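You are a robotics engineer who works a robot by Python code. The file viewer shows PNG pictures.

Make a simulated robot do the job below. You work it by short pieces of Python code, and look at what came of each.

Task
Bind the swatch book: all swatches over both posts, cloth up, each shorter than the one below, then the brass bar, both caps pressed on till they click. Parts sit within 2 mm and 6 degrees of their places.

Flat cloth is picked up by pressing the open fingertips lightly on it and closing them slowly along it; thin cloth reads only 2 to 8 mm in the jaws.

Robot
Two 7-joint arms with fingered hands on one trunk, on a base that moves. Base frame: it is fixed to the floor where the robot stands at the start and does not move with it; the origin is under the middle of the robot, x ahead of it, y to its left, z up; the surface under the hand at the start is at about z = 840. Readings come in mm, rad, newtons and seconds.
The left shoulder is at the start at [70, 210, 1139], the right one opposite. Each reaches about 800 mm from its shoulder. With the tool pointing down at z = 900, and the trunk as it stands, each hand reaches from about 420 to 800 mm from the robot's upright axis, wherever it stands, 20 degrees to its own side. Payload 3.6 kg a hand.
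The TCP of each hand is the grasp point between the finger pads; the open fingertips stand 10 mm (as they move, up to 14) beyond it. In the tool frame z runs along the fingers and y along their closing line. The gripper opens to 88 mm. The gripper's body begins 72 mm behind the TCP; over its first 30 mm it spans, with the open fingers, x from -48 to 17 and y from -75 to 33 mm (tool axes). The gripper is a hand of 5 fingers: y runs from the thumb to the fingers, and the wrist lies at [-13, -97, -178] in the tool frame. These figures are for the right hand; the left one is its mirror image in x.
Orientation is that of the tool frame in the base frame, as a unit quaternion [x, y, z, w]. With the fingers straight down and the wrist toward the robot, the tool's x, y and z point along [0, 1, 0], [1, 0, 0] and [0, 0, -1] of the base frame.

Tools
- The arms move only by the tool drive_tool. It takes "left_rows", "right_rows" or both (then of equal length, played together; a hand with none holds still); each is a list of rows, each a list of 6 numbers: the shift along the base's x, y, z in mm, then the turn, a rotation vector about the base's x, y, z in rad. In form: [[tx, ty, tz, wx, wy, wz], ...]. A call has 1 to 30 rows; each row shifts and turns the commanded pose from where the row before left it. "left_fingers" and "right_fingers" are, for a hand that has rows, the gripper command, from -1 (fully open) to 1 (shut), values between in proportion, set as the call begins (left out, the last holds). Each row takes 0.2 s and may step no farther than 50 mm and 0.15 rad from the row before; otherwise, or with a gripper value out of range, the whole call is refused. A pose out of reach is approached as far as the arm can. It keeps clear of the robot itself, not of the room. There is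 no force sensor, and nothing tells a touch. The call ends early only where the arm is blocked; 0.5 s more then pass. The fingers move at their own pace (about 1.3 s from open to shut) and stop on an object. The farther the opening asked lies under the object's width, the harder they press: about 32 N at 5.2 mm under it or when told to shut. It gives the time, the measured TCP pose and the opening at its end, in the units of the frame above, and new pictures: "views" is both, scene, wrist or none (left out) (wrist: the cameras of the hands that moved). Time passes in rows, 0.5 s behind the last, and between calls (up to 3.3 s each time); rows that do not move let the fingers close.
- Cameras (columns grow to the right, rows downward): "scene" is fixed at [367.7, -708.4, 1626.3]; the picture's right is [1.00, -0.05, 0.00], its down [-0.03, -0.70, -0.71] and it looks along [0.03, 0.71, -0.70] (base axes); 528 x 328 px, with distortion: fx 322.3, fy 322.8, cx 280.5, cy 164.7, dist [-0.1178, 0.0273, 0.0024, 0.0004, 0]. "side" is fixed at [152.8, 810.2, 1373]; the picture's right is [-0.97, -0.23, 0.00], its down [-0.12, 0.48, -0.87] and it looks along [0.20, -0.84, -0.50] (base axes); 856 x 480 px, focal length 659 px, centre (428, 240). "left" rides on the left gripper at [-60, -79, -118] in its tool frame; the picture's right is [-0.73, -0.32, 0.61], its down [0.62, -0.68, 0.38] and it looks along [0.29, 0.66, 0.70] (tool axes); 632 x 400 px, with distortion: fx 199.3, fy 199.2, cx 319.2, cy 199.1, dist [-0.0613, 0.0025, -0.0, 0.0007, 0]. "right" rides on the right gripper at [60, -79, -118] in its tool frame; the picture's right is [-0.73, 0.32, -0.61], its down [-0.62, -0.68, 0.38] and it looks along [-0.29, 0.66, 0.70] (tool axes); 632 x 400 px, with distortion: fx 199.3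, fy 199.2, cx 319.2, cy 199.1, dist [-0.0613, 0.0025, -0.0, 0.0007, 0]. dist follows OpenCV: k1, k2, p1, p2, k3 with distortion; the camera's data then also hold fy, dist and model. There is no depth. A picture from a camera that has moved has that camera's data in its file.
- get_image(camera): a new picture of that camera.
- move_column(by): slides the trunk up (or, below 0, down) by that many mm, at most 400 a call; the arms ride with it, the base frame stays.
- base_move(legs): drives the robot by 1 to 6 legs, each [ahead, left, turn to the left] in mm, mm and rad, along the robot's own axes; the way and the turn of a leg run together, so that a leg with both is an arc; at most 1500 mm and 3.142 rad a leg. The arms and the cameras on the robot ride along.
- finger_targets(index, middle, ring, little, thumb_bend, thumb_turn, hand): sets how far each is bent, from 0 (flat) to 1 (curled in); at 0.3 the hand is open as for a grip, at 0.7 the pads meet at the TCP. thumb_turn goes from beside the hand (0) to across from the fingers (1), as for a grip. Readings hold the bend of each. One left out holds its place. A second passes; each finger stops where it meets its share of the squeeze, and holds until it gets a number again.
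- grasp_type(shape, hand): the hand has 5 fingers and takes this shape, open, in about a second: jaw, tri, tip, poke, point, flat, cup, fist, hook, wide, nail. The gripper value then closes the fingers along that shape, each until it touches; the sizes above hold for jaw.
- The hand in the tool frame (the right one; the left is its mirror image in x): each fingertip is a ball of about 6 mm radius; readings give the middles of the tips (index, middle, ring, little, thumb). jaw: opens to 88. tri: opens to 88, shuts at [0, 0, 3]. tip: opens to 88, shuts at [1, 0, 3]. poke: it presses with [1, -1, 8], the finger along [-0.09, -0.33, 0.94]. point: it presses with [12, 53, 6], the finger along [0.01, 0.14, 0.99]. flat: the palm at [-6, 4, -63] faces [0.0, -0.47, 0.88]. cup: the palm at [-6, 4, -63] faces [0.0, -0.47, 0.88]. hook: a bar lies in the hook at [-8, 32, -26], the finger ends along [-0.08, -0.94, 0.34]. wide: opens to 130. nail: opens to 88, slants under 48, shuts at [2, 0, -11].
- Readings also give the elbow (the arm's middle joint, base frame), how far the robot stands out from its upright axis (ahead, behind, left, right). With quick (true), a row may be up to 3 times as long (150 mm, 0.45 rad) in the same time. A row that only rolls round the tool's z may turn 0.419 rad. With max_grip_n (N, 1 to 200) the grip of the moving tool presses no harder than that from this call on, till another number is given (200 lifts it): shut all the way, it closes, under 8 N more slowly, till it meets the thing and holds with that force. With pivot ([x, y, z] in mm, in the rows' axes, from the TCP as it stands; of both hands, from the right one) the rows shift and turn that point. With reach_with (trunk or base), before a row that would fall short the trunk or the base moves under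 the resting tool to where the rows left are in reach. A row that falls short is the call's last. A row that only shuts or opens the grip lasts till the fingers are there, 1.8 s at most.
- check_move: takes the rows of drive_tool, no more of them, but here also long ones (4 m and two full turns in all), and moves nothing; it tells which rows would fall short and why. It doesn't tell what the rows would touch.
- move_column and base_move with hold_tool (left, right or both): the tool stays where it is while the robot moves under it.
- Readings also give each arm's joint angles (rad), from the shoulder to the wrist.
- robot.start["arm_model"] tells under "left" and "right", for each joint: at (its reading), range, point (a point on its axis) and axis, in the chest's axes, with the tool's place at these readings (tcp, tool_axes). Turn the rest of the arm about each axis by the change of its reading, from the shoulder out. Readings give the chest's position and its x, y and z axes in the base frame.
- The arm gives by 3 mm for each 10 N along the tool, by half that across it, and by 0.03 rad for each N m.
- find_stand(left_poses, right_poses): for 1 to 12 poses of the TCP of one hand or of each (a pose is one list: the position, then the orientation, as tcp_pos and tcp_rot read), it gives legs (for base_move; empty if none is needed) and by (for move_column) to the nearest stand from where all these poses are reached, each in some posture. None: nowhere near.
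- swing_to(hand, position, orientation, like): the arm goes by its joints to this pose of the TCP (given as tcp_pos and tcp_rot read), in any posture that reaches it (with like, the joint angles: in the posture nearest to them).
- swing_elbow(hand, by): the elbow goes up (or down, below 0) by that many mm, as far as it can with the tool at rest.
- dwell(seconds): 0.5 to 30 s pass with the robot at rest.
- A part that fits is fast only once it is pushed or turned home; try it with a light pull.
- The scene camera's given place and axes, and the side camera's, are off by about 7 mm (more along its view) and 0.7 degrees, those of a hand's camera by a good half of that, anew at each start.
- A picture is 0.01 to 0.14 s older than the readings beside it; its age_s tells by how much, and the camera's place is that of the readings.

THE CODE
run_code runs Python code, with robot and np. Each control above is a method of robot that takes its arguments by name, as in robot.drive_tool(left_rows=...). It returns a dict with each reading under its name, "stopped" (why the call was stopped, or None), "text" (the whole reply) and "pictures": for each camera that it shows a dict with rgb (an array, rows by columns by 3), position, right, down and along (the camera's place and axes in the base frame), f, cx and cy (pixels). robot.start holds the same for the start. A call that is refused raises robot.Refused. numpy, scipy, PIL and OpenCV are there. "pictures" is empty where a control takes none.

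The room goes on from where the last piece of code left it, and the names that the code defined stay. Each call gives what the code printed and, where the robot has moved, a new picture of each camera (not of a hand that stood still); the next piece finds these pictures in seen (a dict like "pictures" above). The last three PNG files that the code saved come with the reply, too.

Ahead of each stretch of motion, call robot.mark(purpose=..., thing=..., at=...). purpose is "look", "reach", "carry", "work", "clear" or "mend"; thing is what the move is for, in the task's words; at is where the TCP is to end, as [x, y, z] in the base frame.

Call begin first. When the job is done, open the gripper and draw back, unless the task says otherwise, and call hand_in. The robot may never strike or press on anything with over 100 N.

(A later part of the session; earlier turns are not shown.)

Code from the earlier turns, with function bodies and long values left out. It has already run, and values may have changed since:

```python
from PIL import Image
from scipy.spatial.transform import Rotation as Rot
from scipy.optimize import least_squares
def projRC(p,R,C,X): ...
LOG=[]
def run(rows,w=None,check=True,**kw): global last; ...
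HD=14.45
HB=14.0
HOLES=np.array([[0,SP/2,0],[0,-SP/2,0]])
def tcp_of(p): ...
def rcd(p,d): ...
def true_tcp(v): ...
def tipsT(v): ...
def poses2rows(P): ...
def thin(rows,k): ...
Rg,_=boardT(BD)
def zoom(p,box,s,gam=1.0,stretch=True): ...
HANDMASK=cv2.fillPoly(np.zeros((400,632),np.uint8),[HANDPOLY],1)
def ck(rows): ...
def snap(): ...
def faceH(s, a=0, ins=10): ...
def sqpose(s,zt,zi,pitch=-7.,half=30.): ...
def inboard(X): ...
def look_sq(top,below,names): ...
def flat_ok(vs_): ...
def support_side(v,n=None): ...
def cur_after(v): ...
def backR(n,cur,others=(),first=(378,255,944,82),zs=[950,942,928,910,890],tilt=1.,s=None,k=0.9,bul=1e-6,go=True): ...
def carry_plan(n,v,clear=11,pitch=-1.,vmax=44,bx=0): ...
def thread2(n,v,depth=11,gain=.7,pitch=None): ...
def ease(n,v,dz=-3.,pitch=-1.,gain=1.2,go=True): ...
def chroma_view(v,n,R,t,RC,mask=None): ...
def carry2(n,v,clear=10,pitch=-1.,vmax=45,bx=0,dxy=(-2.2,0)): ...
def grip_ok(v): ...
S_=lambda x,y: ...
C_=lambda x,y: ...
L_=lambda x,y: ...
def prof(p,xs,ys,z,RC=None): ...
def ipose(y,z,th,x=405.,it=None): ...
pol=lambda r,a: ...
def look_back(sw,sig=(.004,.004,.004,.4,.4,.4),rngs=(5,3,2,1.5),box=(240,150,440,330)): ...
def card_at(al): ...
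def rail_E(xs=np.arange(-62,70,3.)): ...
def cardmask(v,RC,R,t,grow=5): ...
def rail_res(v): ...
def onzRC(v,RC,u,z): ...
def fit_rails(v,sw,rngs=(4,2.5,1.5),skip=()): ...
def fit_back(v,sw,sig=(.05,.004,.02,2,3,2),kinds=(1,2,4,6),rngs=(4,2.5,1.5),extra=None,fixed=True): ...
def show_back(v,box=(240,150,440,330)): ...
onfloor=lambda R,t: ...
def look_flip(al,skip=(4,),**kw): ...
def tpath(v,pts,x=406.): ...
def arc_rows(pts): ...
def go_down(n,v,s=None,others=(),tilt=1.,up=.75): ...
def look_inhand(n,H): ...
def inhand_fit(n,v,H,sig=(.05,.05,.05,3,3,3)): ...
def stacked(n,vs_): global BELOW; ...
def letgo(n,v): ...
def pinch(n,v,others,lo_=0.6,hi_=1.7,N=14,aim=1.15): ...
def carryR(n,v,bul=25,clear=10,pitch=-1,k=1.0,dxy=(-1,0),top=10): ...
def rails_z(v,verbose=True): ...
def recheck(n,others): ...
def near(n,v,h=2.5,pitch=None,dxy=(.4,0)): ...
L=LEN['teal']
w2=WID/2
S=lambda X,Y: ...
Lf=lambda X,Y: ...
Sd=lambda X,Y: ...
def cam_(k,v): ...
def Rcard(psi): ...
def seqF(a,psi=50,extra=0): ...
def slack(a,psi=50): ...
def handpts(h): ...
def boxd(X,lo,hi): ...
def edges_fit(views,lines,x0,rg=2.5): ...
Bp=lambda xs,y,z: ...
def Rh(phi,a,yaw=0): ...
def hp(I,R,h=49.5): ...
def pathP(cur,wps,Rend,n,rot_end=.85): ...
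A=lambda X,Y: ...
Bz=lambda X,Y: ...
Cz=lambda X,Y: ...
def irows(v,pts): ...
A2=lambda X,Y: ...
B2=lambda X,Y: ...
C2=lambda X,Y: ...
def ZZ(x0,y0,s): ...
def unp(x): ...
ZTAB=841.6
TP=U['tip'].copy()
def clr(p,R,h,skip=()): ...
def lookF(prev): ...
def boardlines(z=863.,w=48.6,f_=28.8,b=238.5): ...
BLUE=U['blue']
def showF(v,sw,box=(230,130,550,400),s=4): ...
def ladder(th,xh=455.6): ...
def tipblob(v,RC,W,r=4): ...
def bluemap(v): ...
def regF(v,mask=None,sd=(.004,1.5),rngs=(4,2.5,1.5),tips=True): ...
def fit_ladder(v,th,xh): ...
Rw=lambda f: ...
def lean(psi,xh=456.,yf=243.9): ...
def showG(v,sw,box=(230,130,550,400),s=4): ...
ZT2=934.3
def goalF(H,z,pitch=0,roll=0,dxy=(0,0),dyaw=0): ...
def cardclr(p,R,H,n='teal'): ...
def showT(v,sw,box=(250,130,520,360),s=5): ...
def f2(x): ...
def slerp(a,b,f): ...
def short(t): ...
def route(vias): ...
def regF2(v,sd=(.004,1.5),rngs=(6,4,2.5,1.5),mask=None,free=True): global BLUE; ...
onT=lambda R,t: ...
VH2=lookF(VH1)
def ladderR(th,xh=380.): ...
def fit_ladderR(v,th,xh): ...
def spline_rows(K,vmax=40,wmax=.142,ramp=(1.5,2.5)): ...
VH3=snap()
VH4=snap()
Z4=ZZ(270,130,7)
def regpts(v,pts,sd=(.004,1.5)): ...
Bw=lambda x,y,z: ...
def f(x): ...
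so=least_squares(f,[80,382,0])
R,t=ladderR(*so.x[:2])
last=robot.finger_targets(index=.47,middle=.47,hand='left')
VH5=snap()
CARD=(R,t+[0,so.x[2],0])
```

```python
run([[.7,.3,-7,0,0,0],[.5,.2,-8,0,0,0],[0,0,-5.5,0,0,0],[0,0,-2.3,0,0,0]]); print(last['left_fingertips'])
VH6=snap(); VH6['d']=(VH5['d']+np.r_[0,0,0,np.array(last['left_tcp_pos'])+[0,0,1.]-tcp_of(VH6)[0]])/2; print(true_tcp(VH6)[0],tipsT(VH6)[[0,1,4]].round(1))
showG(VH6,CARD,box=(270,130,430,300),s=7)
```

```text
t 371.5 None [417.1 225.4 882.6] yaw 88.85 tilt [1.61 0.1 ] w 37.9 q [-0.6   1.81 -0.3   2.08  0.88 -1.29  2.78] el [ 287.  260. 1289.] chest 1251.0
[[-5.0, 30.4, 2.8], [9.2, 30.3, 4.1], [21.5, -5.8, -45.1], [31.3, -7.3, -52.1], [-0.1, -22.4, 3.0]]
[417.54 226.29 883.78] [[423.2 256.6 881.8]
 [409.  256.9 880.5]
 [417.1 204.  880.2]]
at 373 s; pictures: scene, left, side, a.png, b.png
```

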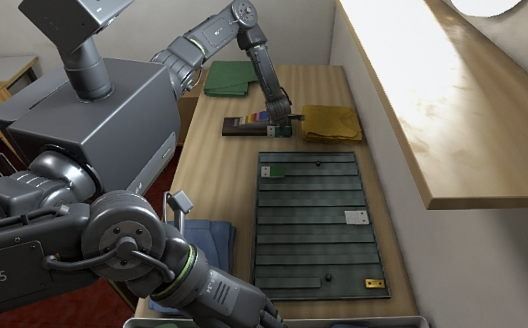

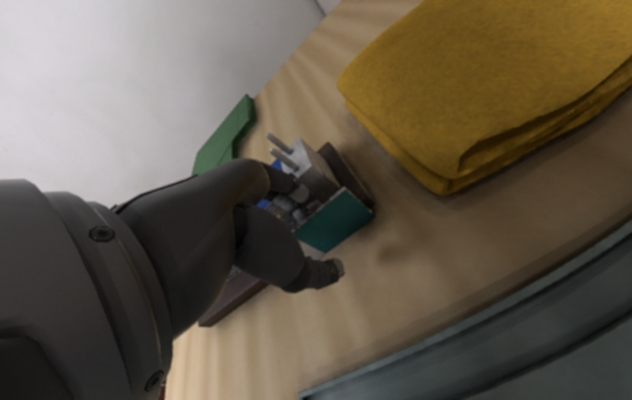

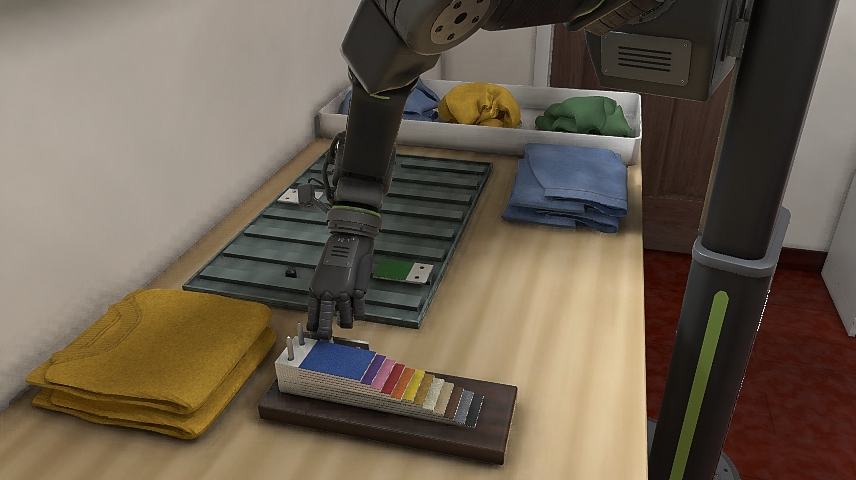

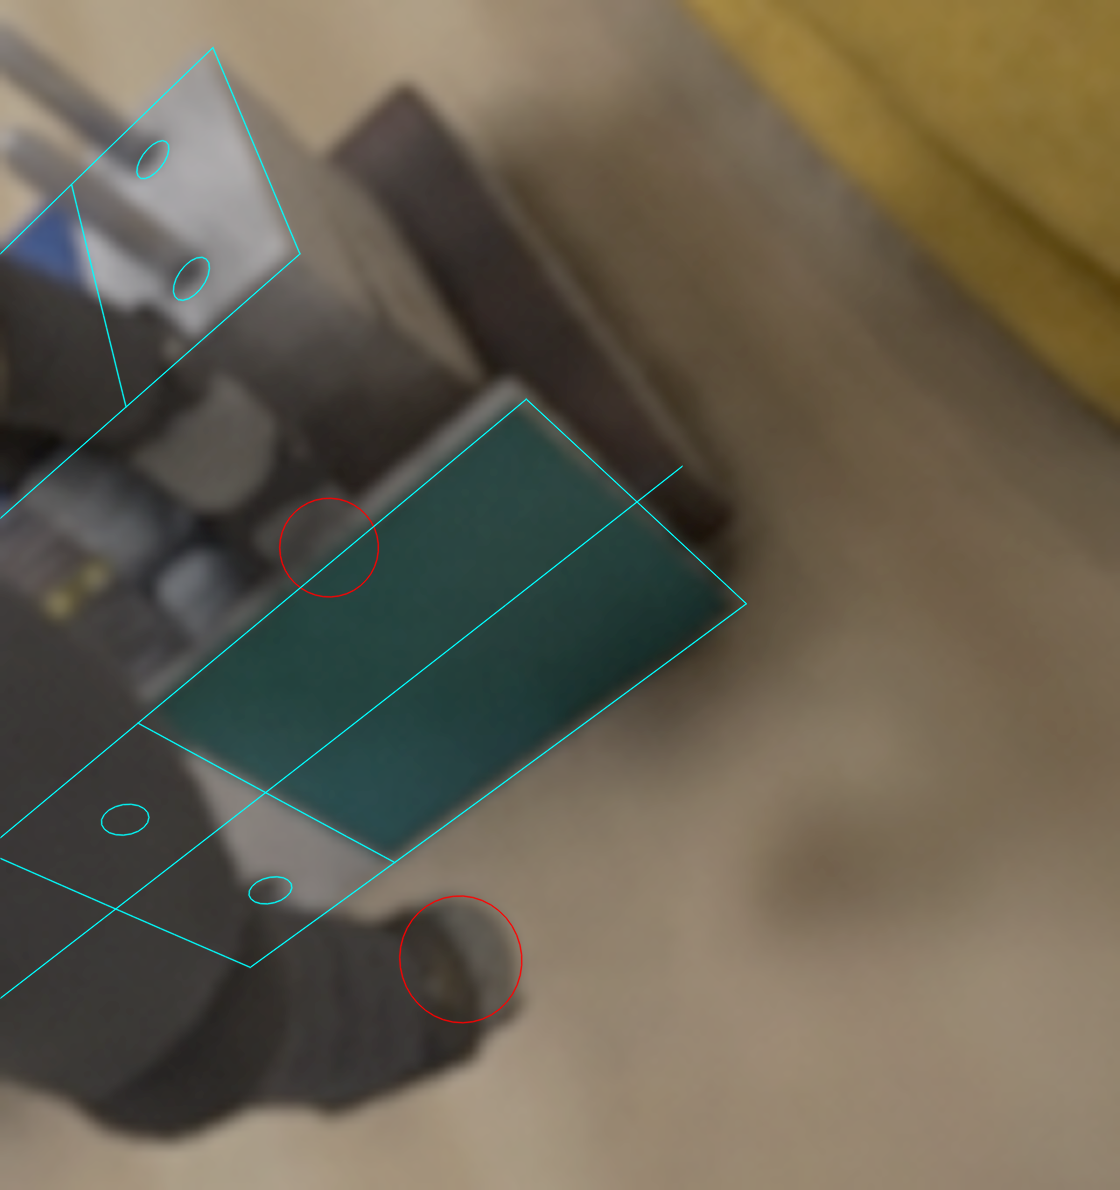

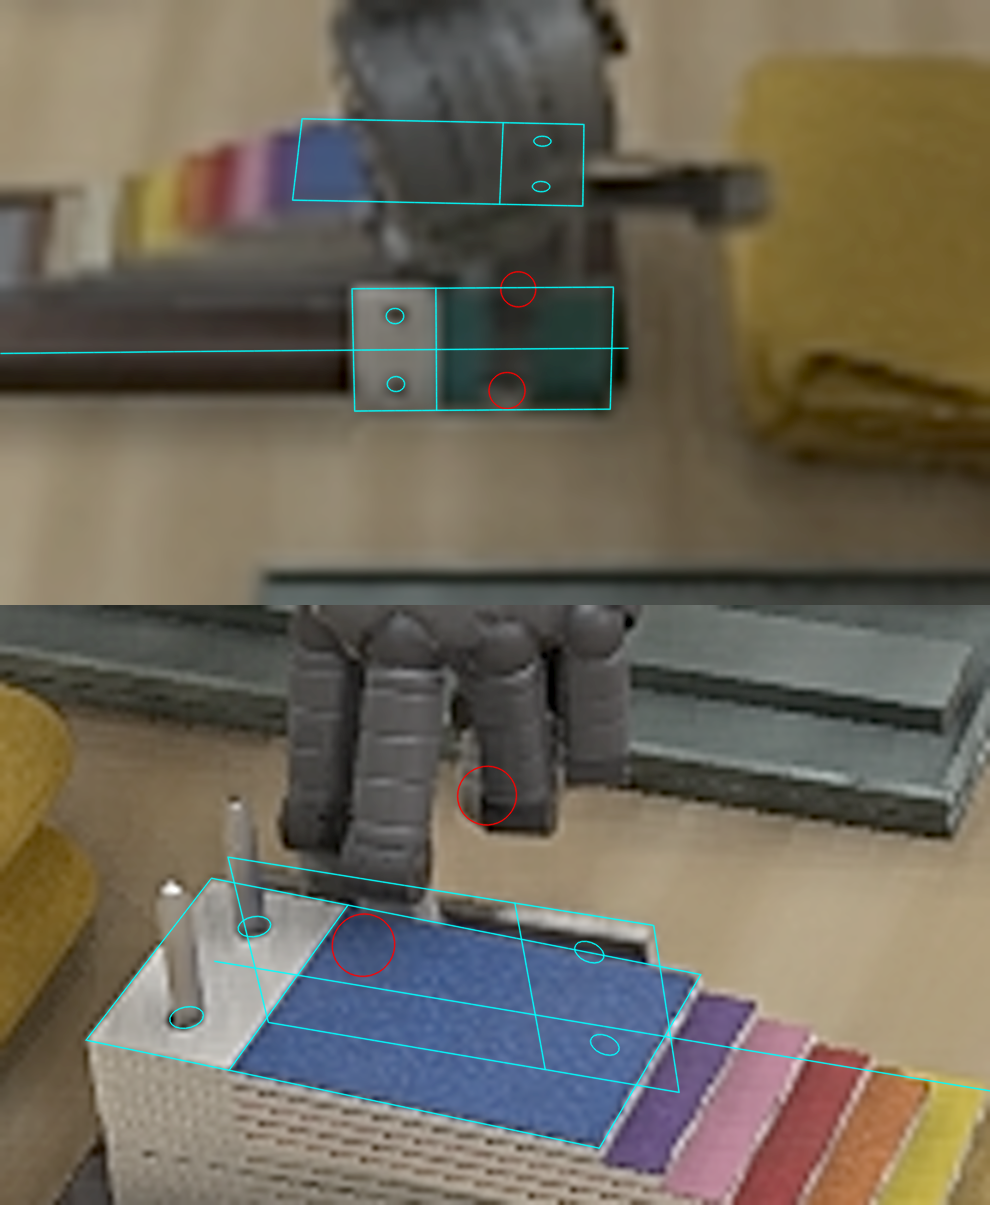

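```python
Image.fromarray(np.vstack([zoom(v_['vs'],(250,320,530,470),5,.8) for v_ in (VH5,VH6)])).save('a.png')
Image.fromarray(np.vstack([zoom(v_['vc'],(215,105,300,145),14,.8) for v_ in (VH5,VH6)])).save('b.png')
```

```text
at 373 s; pictures: a.png, b.png
```

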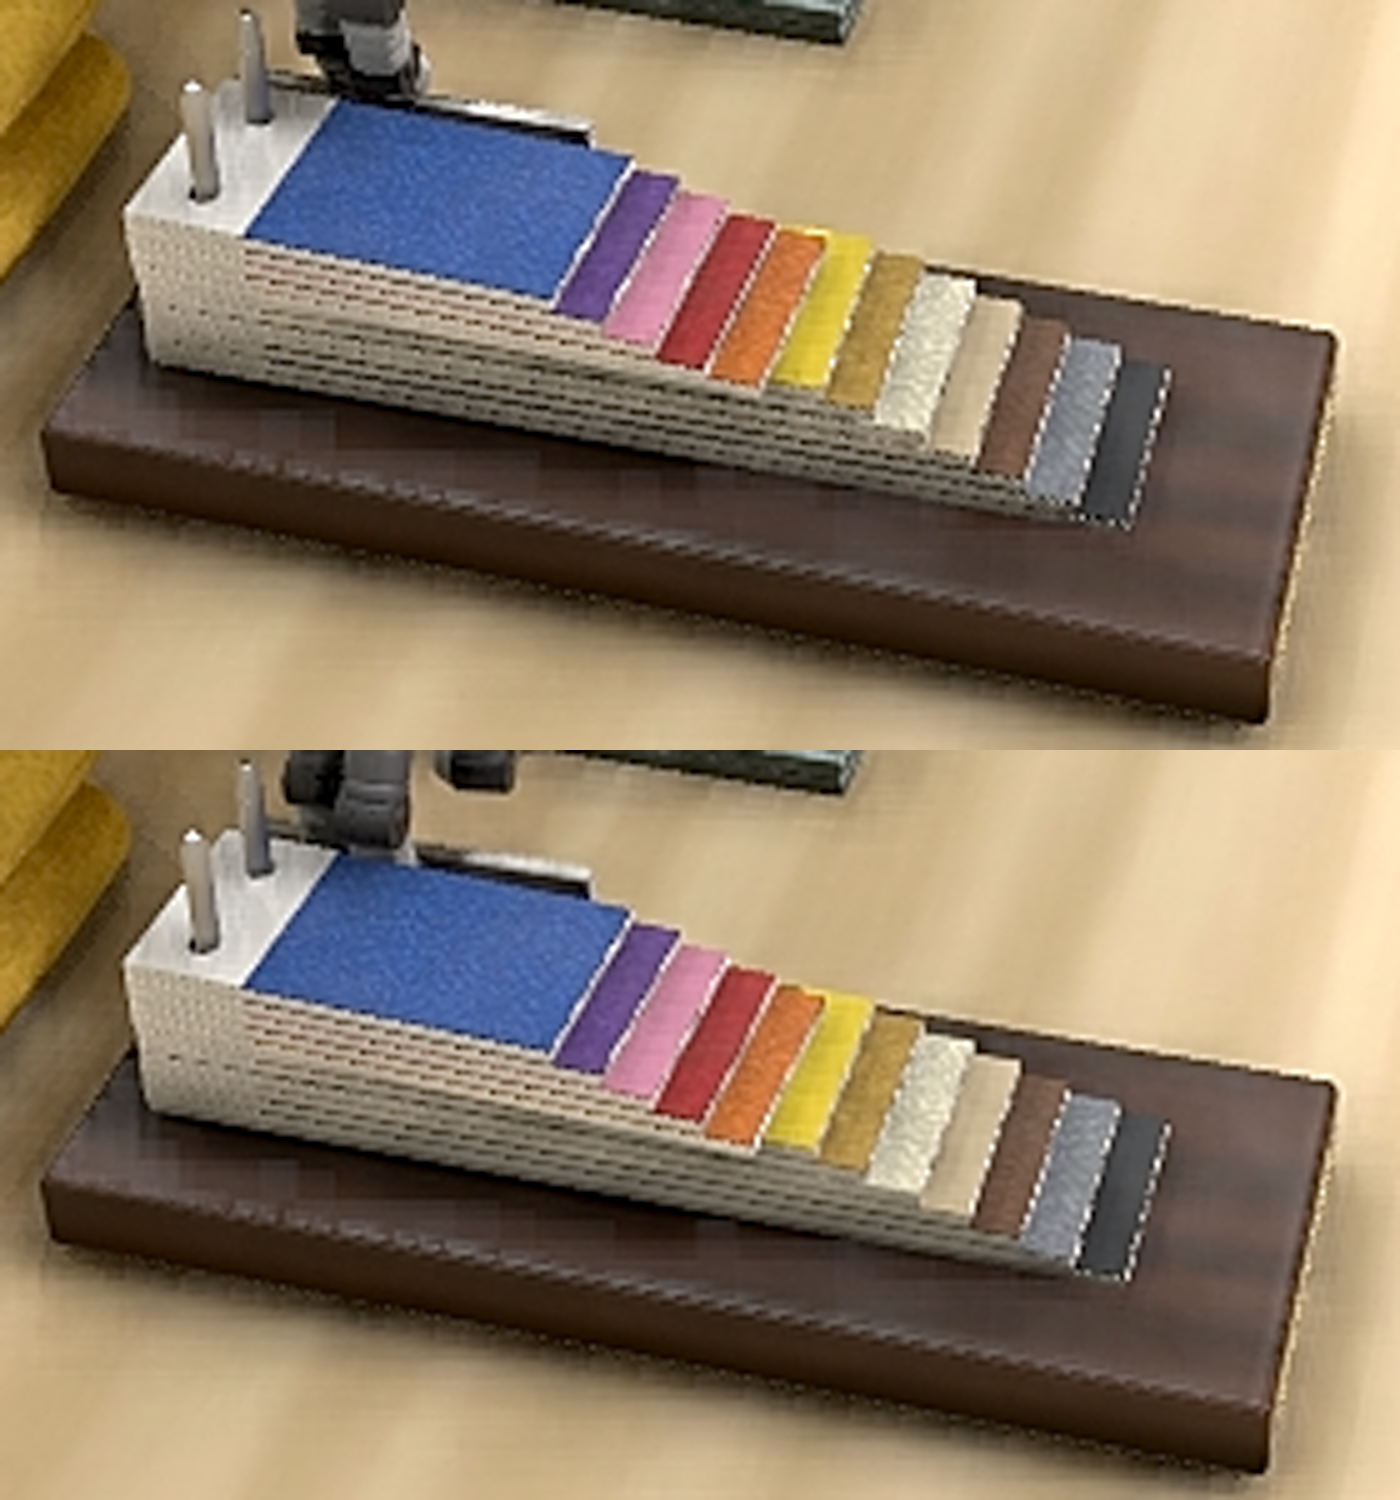

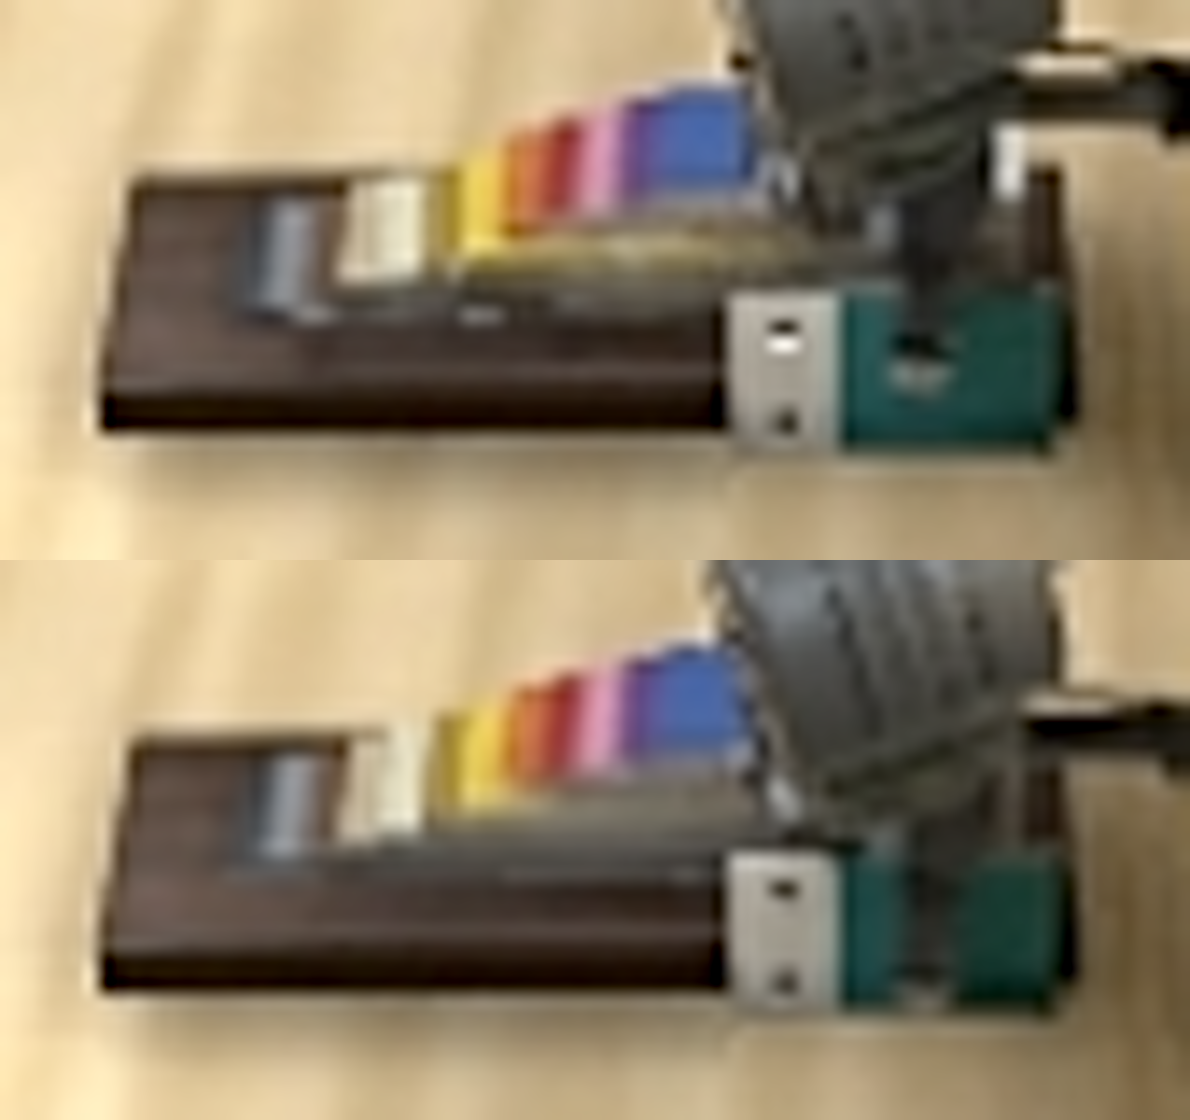

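```python
last=robot.finger_targets(index=.66,middle=.66,thumb_bend=.68,hand='left'); LOG.append(last); print(last['t'],last['left_tcp_pos'],last['left_fingertips'],last['left_bend'],last['left_gripper_width'])
VH7=snap(); VH7['d']=(VH6['d']+np.r_[0,0,0,np.array(last['left_tcp_pos'])+[0,0,1.]-tcp_of(VH7)[0]])/2; print(true_tcp(VH7)[0],tipsT(VH7)[[0,1,4]].round(1))
def leanR(th,xh=381.8,yf=239.8):
    R=Rg@Rot.from_euler('x',th,degrees=True).as_matrix()@np.diag([-1,-1,1.]); return R,np.array([xh,yf+.8,ZTAB])-R@[0,w2,0]
showG(VH7,leanR(108),box=(270,130,430,300),s=7)
```

```text
377.4 [417.9, 226.5, 880.5] [[-5.0, 10.5, 3.1], [9.0, 10.3, 3.8], [21.5, -5.8, -45.1], [31.3, -7.3, -52.1], [-0.5, -9.6, 3.1]] [0.65, 0.65, 0.95, 0.96, 0.68, 1.0] 5.4
[418.07 227.24 881.15] [[423.3 237.7 878.3]
 [409.3 237.8 877.5]
 [418.3 217.7 877.9]]
at 377 s; pictures: scene, left, side, a.png, b.png
```

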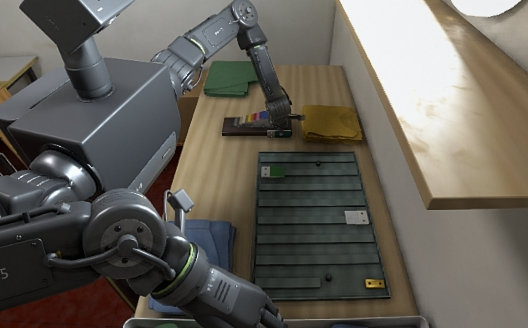

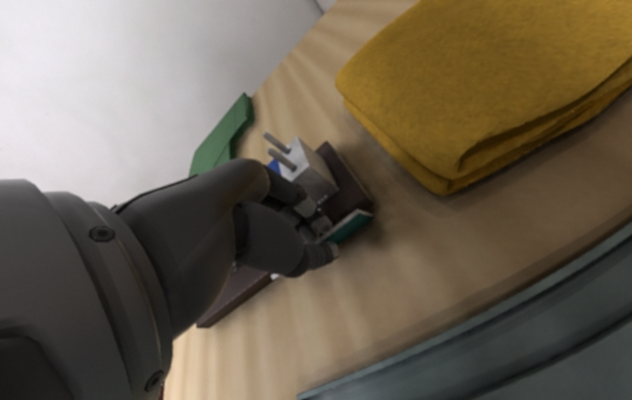

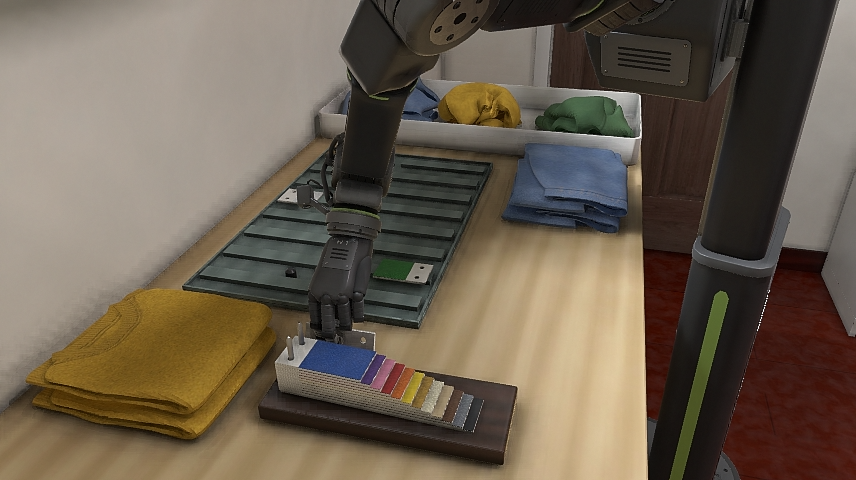

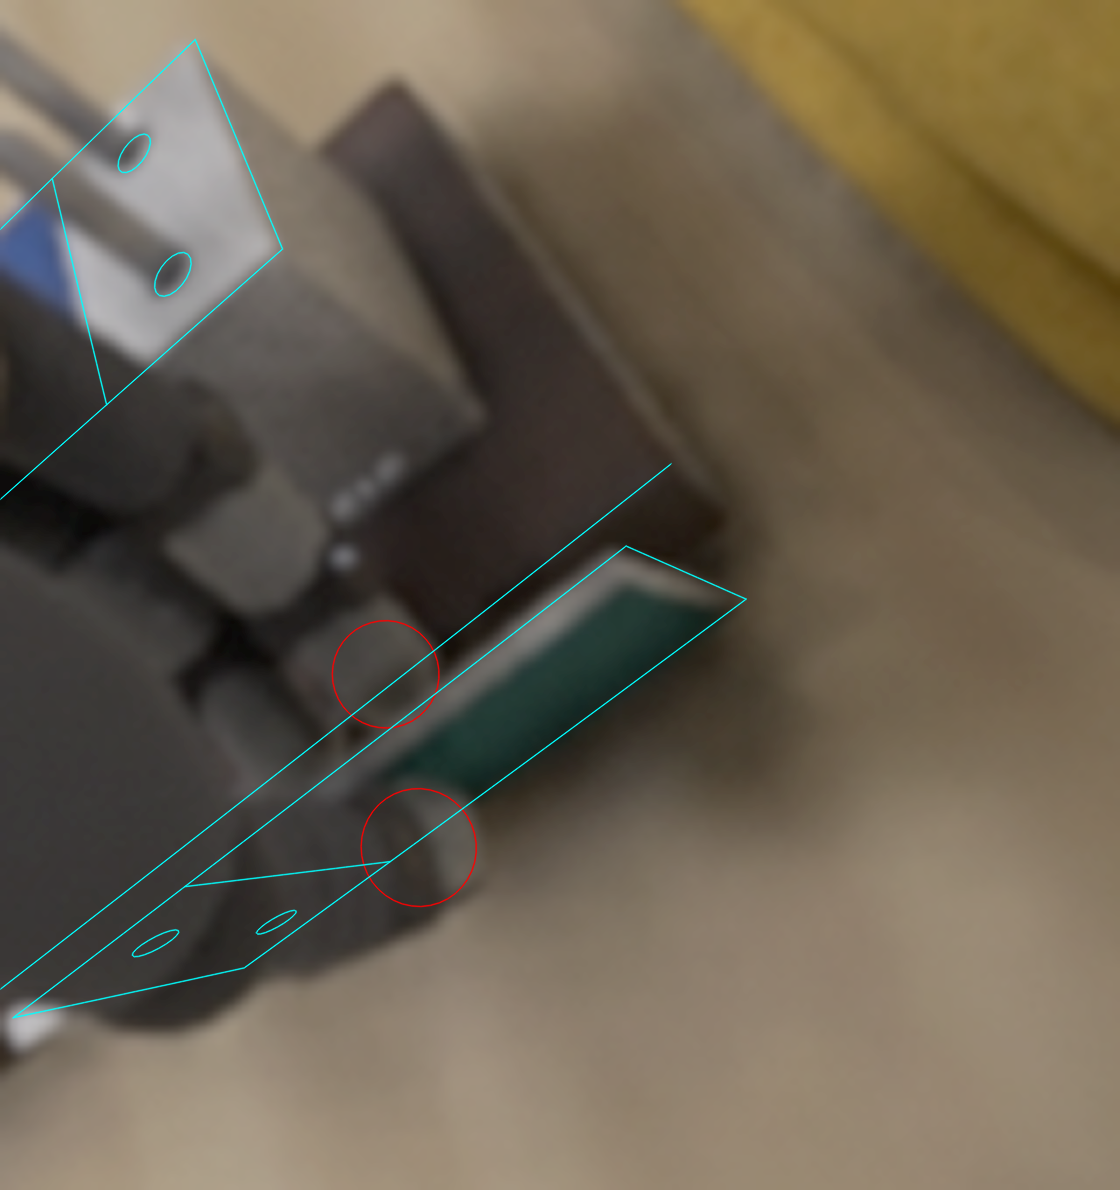

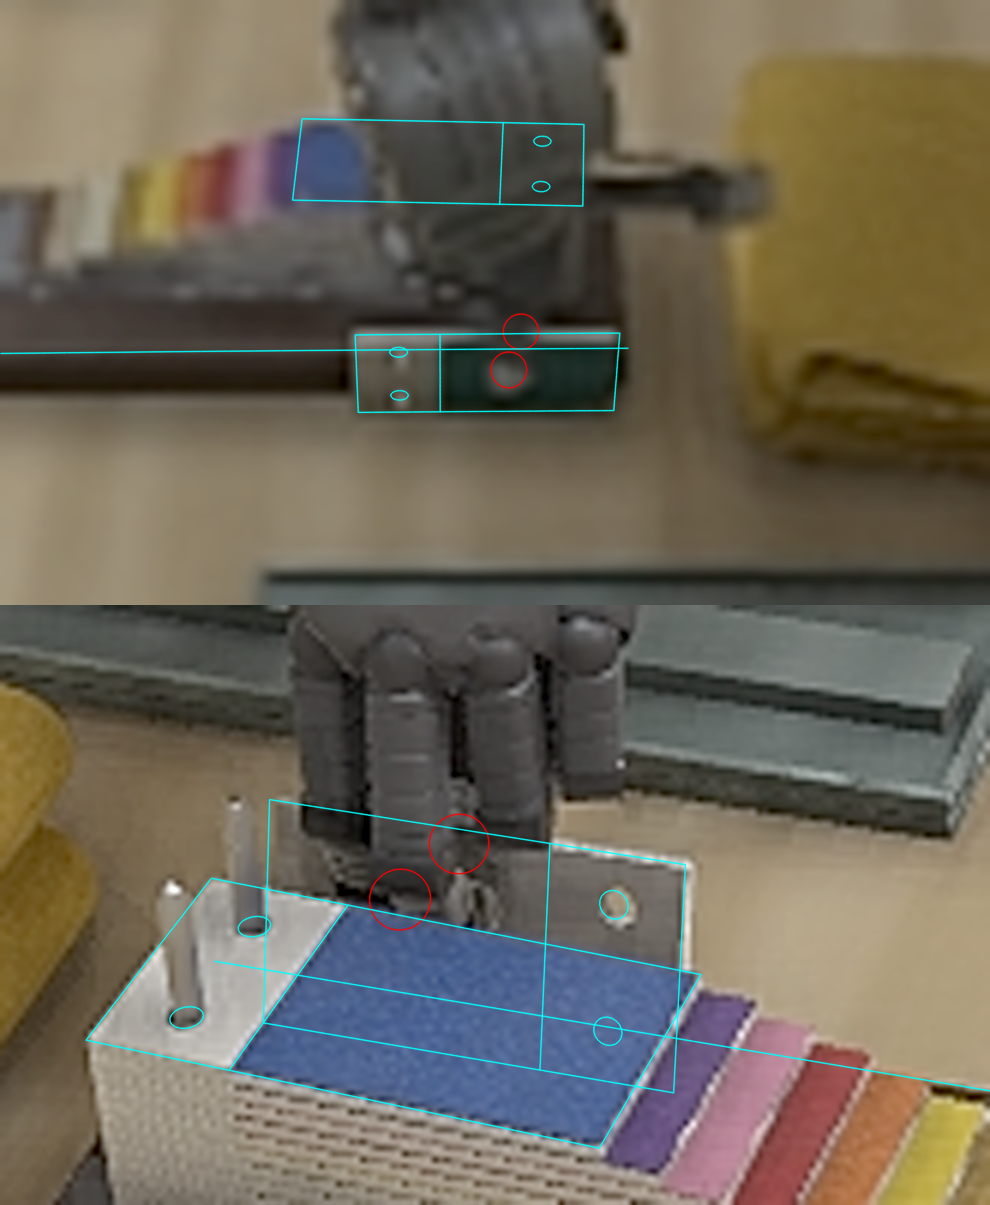

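```python
run([[0]*6],w=0,max_grip_n=14); print(last['left_fingertips'],last['left_bend'])
VH8=snap(); VH8['d']=(VH7['d']+np.r_[0,0,0,np.array(last['left_tcp_pos'])+[0,0,1.]-tcp_of(VH8)[0]])/2; print(true_tcp(VH8)[0],tipsT(VH8)[[0,1,4]].round(1))
showG(VH8,leanR(108),box=(270,130,430,300),s=7)
```

```text
t 378.8 None [417.9 226.6 880.8] yaw 88.85 tilt [ 1.03 -0.24] w 0.5 q [-0.59  1.81 -0.31  2.07  0.88 -1.28  2.77] el [ 286.  262. 1288.] chest 1251.0
[[-8.2, 6.8, 2.3], [8.5, 6.8, 2.9], [21.1, -6.1, -50.9], [29.9, -5.9, -55.8], [-0.1, -4.0, 2.4]] [0.69, 0.69, 0.99, 1.0, 0.7, 1.0]
[417.95 226.98 881.66] [[426.3 233.6 879.5]
 [409.6 234.  878.9]
 [418.  223.  879.2]]
at 379 s; pictures: scene, left, side, a.png, b.png
```

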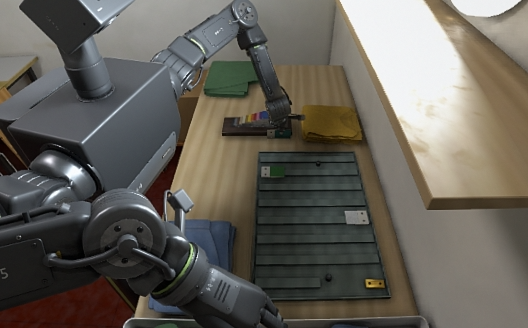

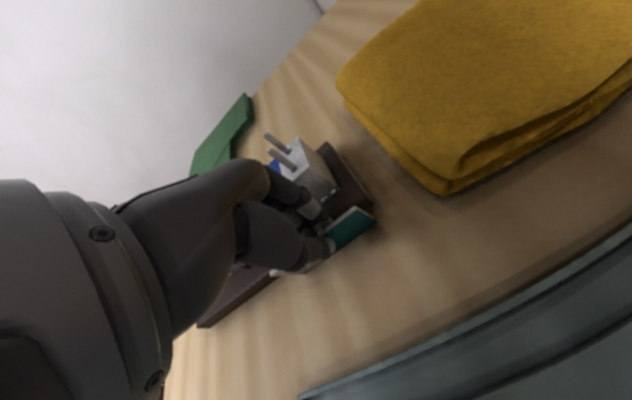

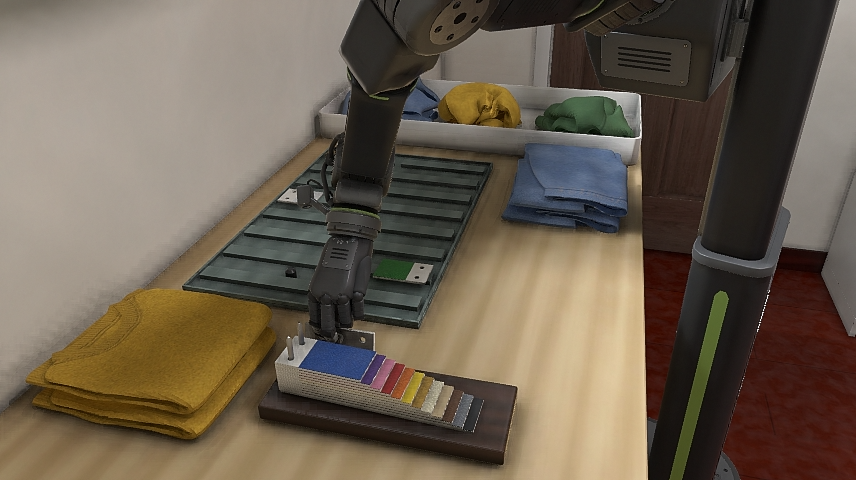

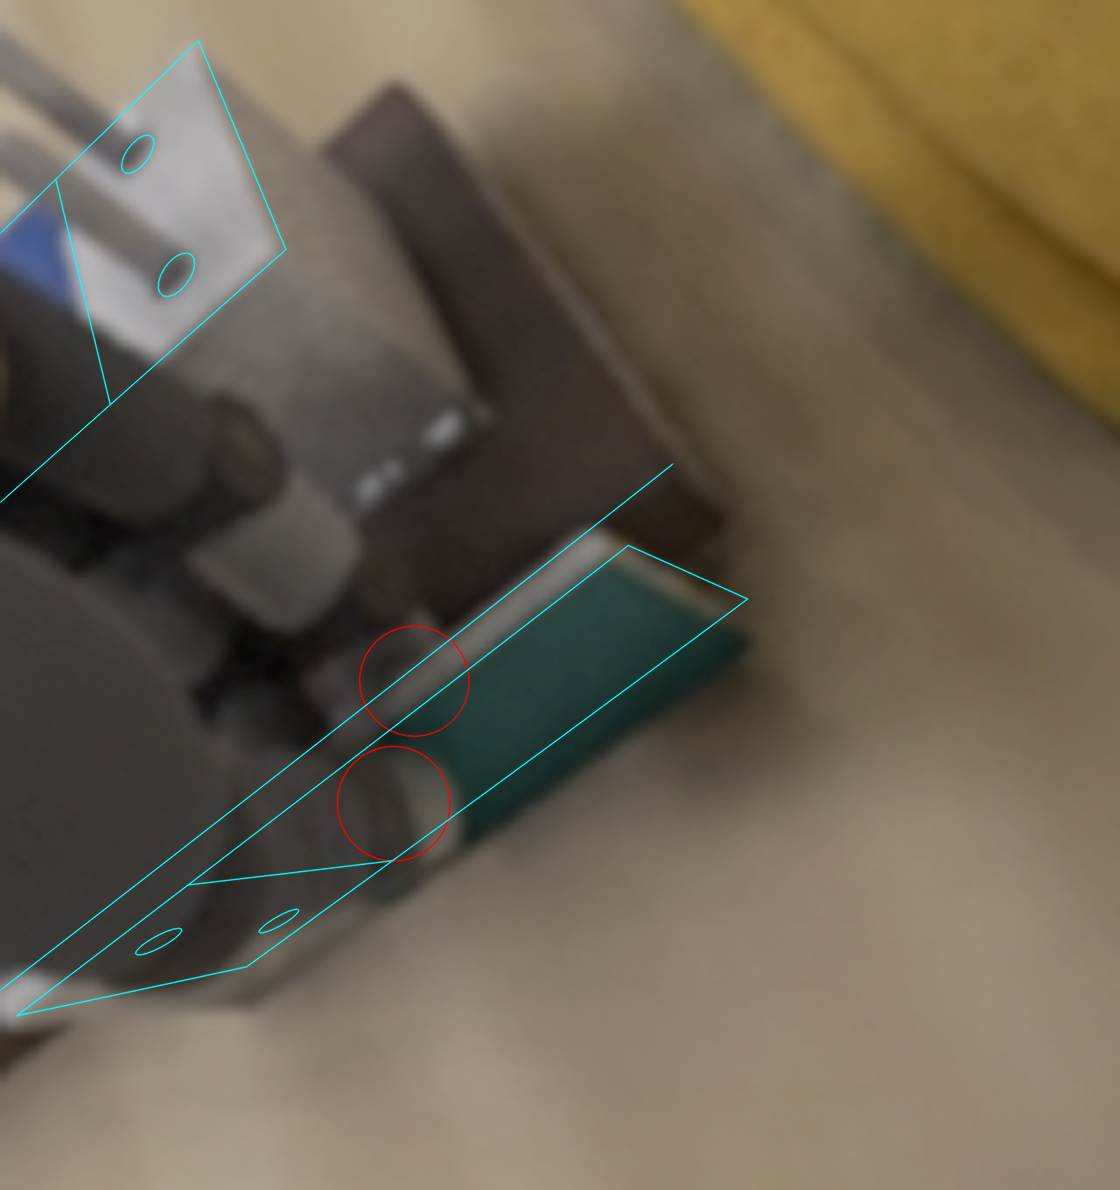

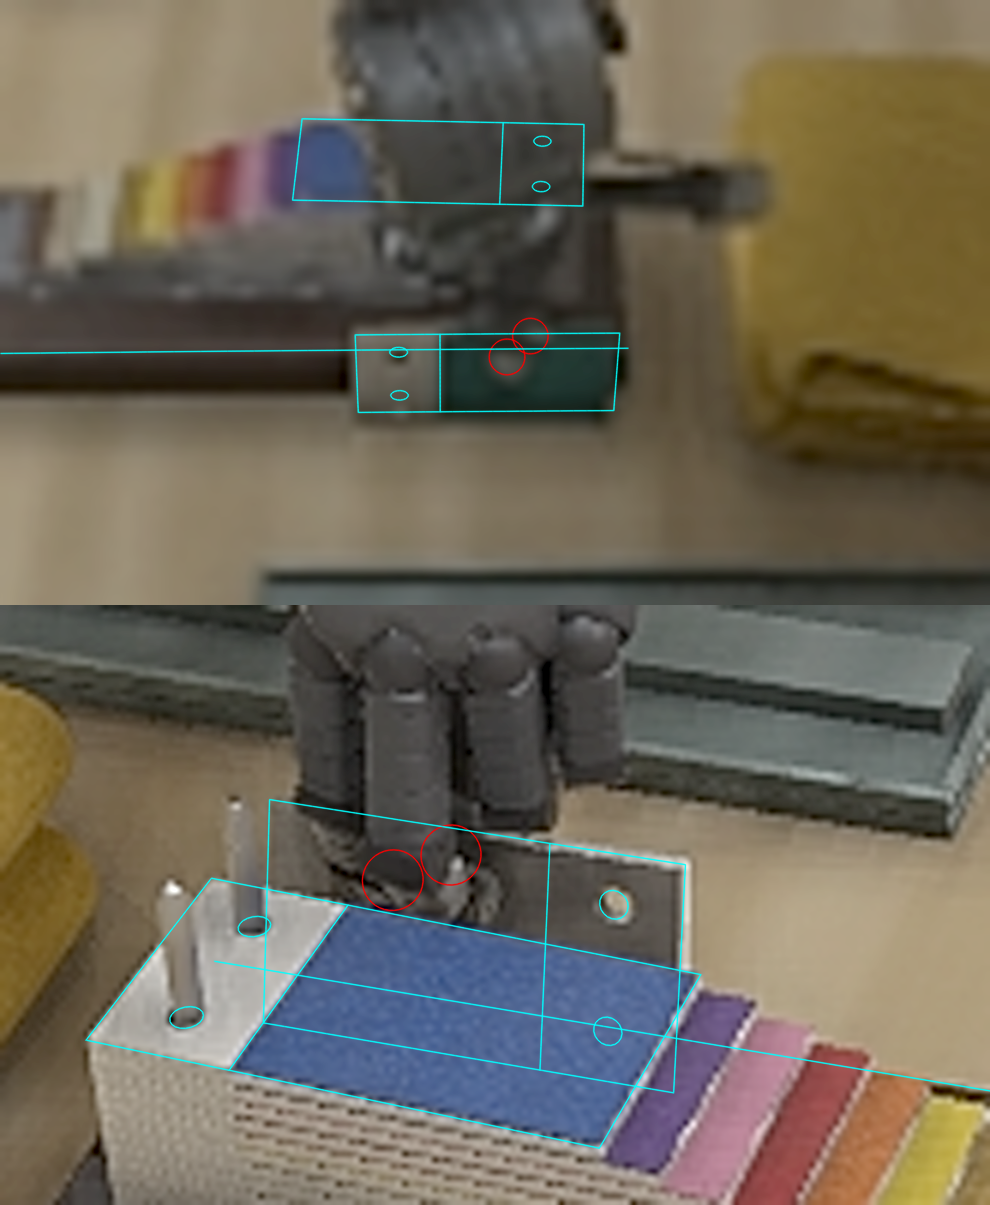

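```python
cur=true_tcp(VH8); Hn=faceH(36.3,0,10); HF=(Hn[0],Hn[1]+[0,1.2,0])
g=goalF(HF,ZT2+3.5+18); print(g[0])
K=[cur,(cur[0]+[0,-5,22],cur[1])]+route([(414,205,938,55,16,0),(410,198,946,15,33,0),(406,200,951,-30,50,0),(402,222,956,-68,70,0)])+[g]
P=spline_rows(K,vmax=30,wmax=.147); rows=poses2rows(P); print(len(rows),np.linalg.norm(np.array(rows)[:,3:],axis=1).max())
for p,R in P[::2]+P[-1:]: print(p.round(),cardclr(p,R,HF),clr(p,R,6)[:1])
print(short(ck(thin(rows,2)+[[0,0,-32,0,0,0],[0,-25,0,0,0,0]])))
```

```text
[396.65 279.94 955.5 ]
26 0.14629505936014497
[418. 227. 882.] [16.4, 40.0, 49.3] [('curl-stack', 10.5)]
[417. 215. 921.] [27.8, 44.7, 60.4] [('curl-post', 40.3)]
[415. 208. 933.] [36.4, 34.1, 61.8] [('curl-post', 55.5)]
[414. 204. 939.] [44.7, 23.5, 57.4] [('index-stack', 63.3)]
[412. 201. 942.] [50.8, 22.6, 49.5] [('index-stack', 69.0)]
[411. 198. 945.] [55.0, 30.6, 39.2] [('index-stack', 73.3)]
[409. 198. 947.] [56.4, 36.4, 30.0] [('index-stack', 75.2)]
[408. 199. 949.] [55.7, 40.3, 26.8] [('thumb-stack', 75.6)]
[406. 200. 951.] [53.4, 42.6, 30.1] [('thumb-stack', 75.4)]
[405. 203. 953.] [50.7, 42.3, 32.8] [('index-stack', 74.3)]
[404. 211. 955.] [53.5, 35.6, 29.4] [('index-stack', 67.9)]
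[402. 225. 956.] [65.3, 26.3, 20.9] [('index-stack', 57.2)]
[399. 255. 956.] [80.1, 37.5, 17.4] [('index-post', 36.7)]
[397. 280. 956.] [89.3, 46.7, 18.1] [('curl-stack', 24.5)]
[397. 280. 956.] [89.3, 46.7, 18.1] [('curl-stack', 24.5)]
OK
at 379 s; pictures: scene, side
```

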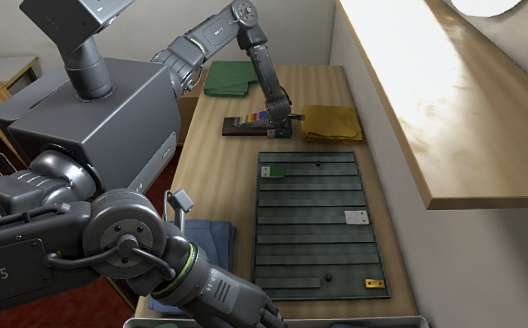

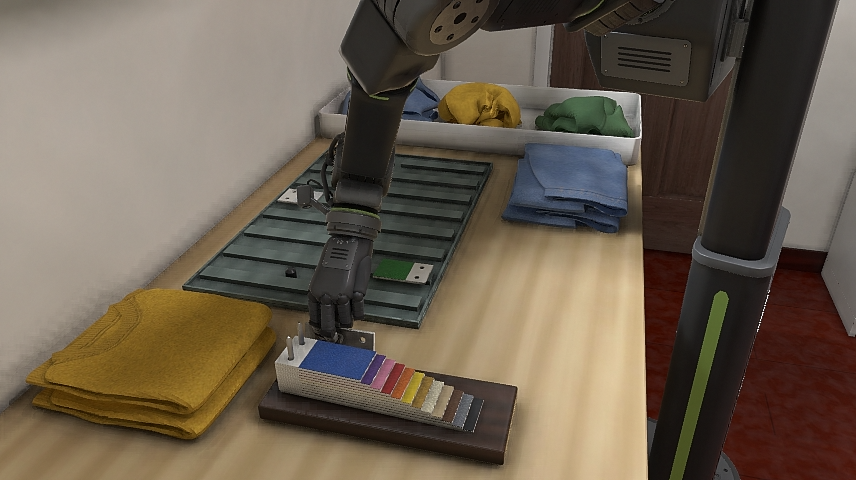

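```python
robot.mark(purpose='carry',thing='teal swatch',at=[float(x) for x in g[0]])
run(rows); print(last['left_fingertips'])
VH9=snap(); VH9['d']=np.r_[0,0,0,(np.array(last['left_tcp_pos'])+[0,0,1.]-tcp_of(VH9)[0])*.55]
p,R=true_tcp(VH9); showT(VH9,(R@HF[0],R@HF[1]+p))
```

```text
t 384.6 None [397.3 278.5 952.5] yaw -90.81 tilt [89.99 -1.4 ] w 0.4 q [-0.98  2.3  -0.23  2.09  1.03 -1.18  0.01] el [ 380.  159. 1337.] chest 1250.7
[[-7.5, 7.0, 3.4], [8.5, 6.8, 2.9], [21.2, -3.1, -54.5], [31.4, -3.8, -58.8], [-0.1, -4.0, 2.4]]
at 385 s; pictures: scene, left, side, a.png, b.png
```

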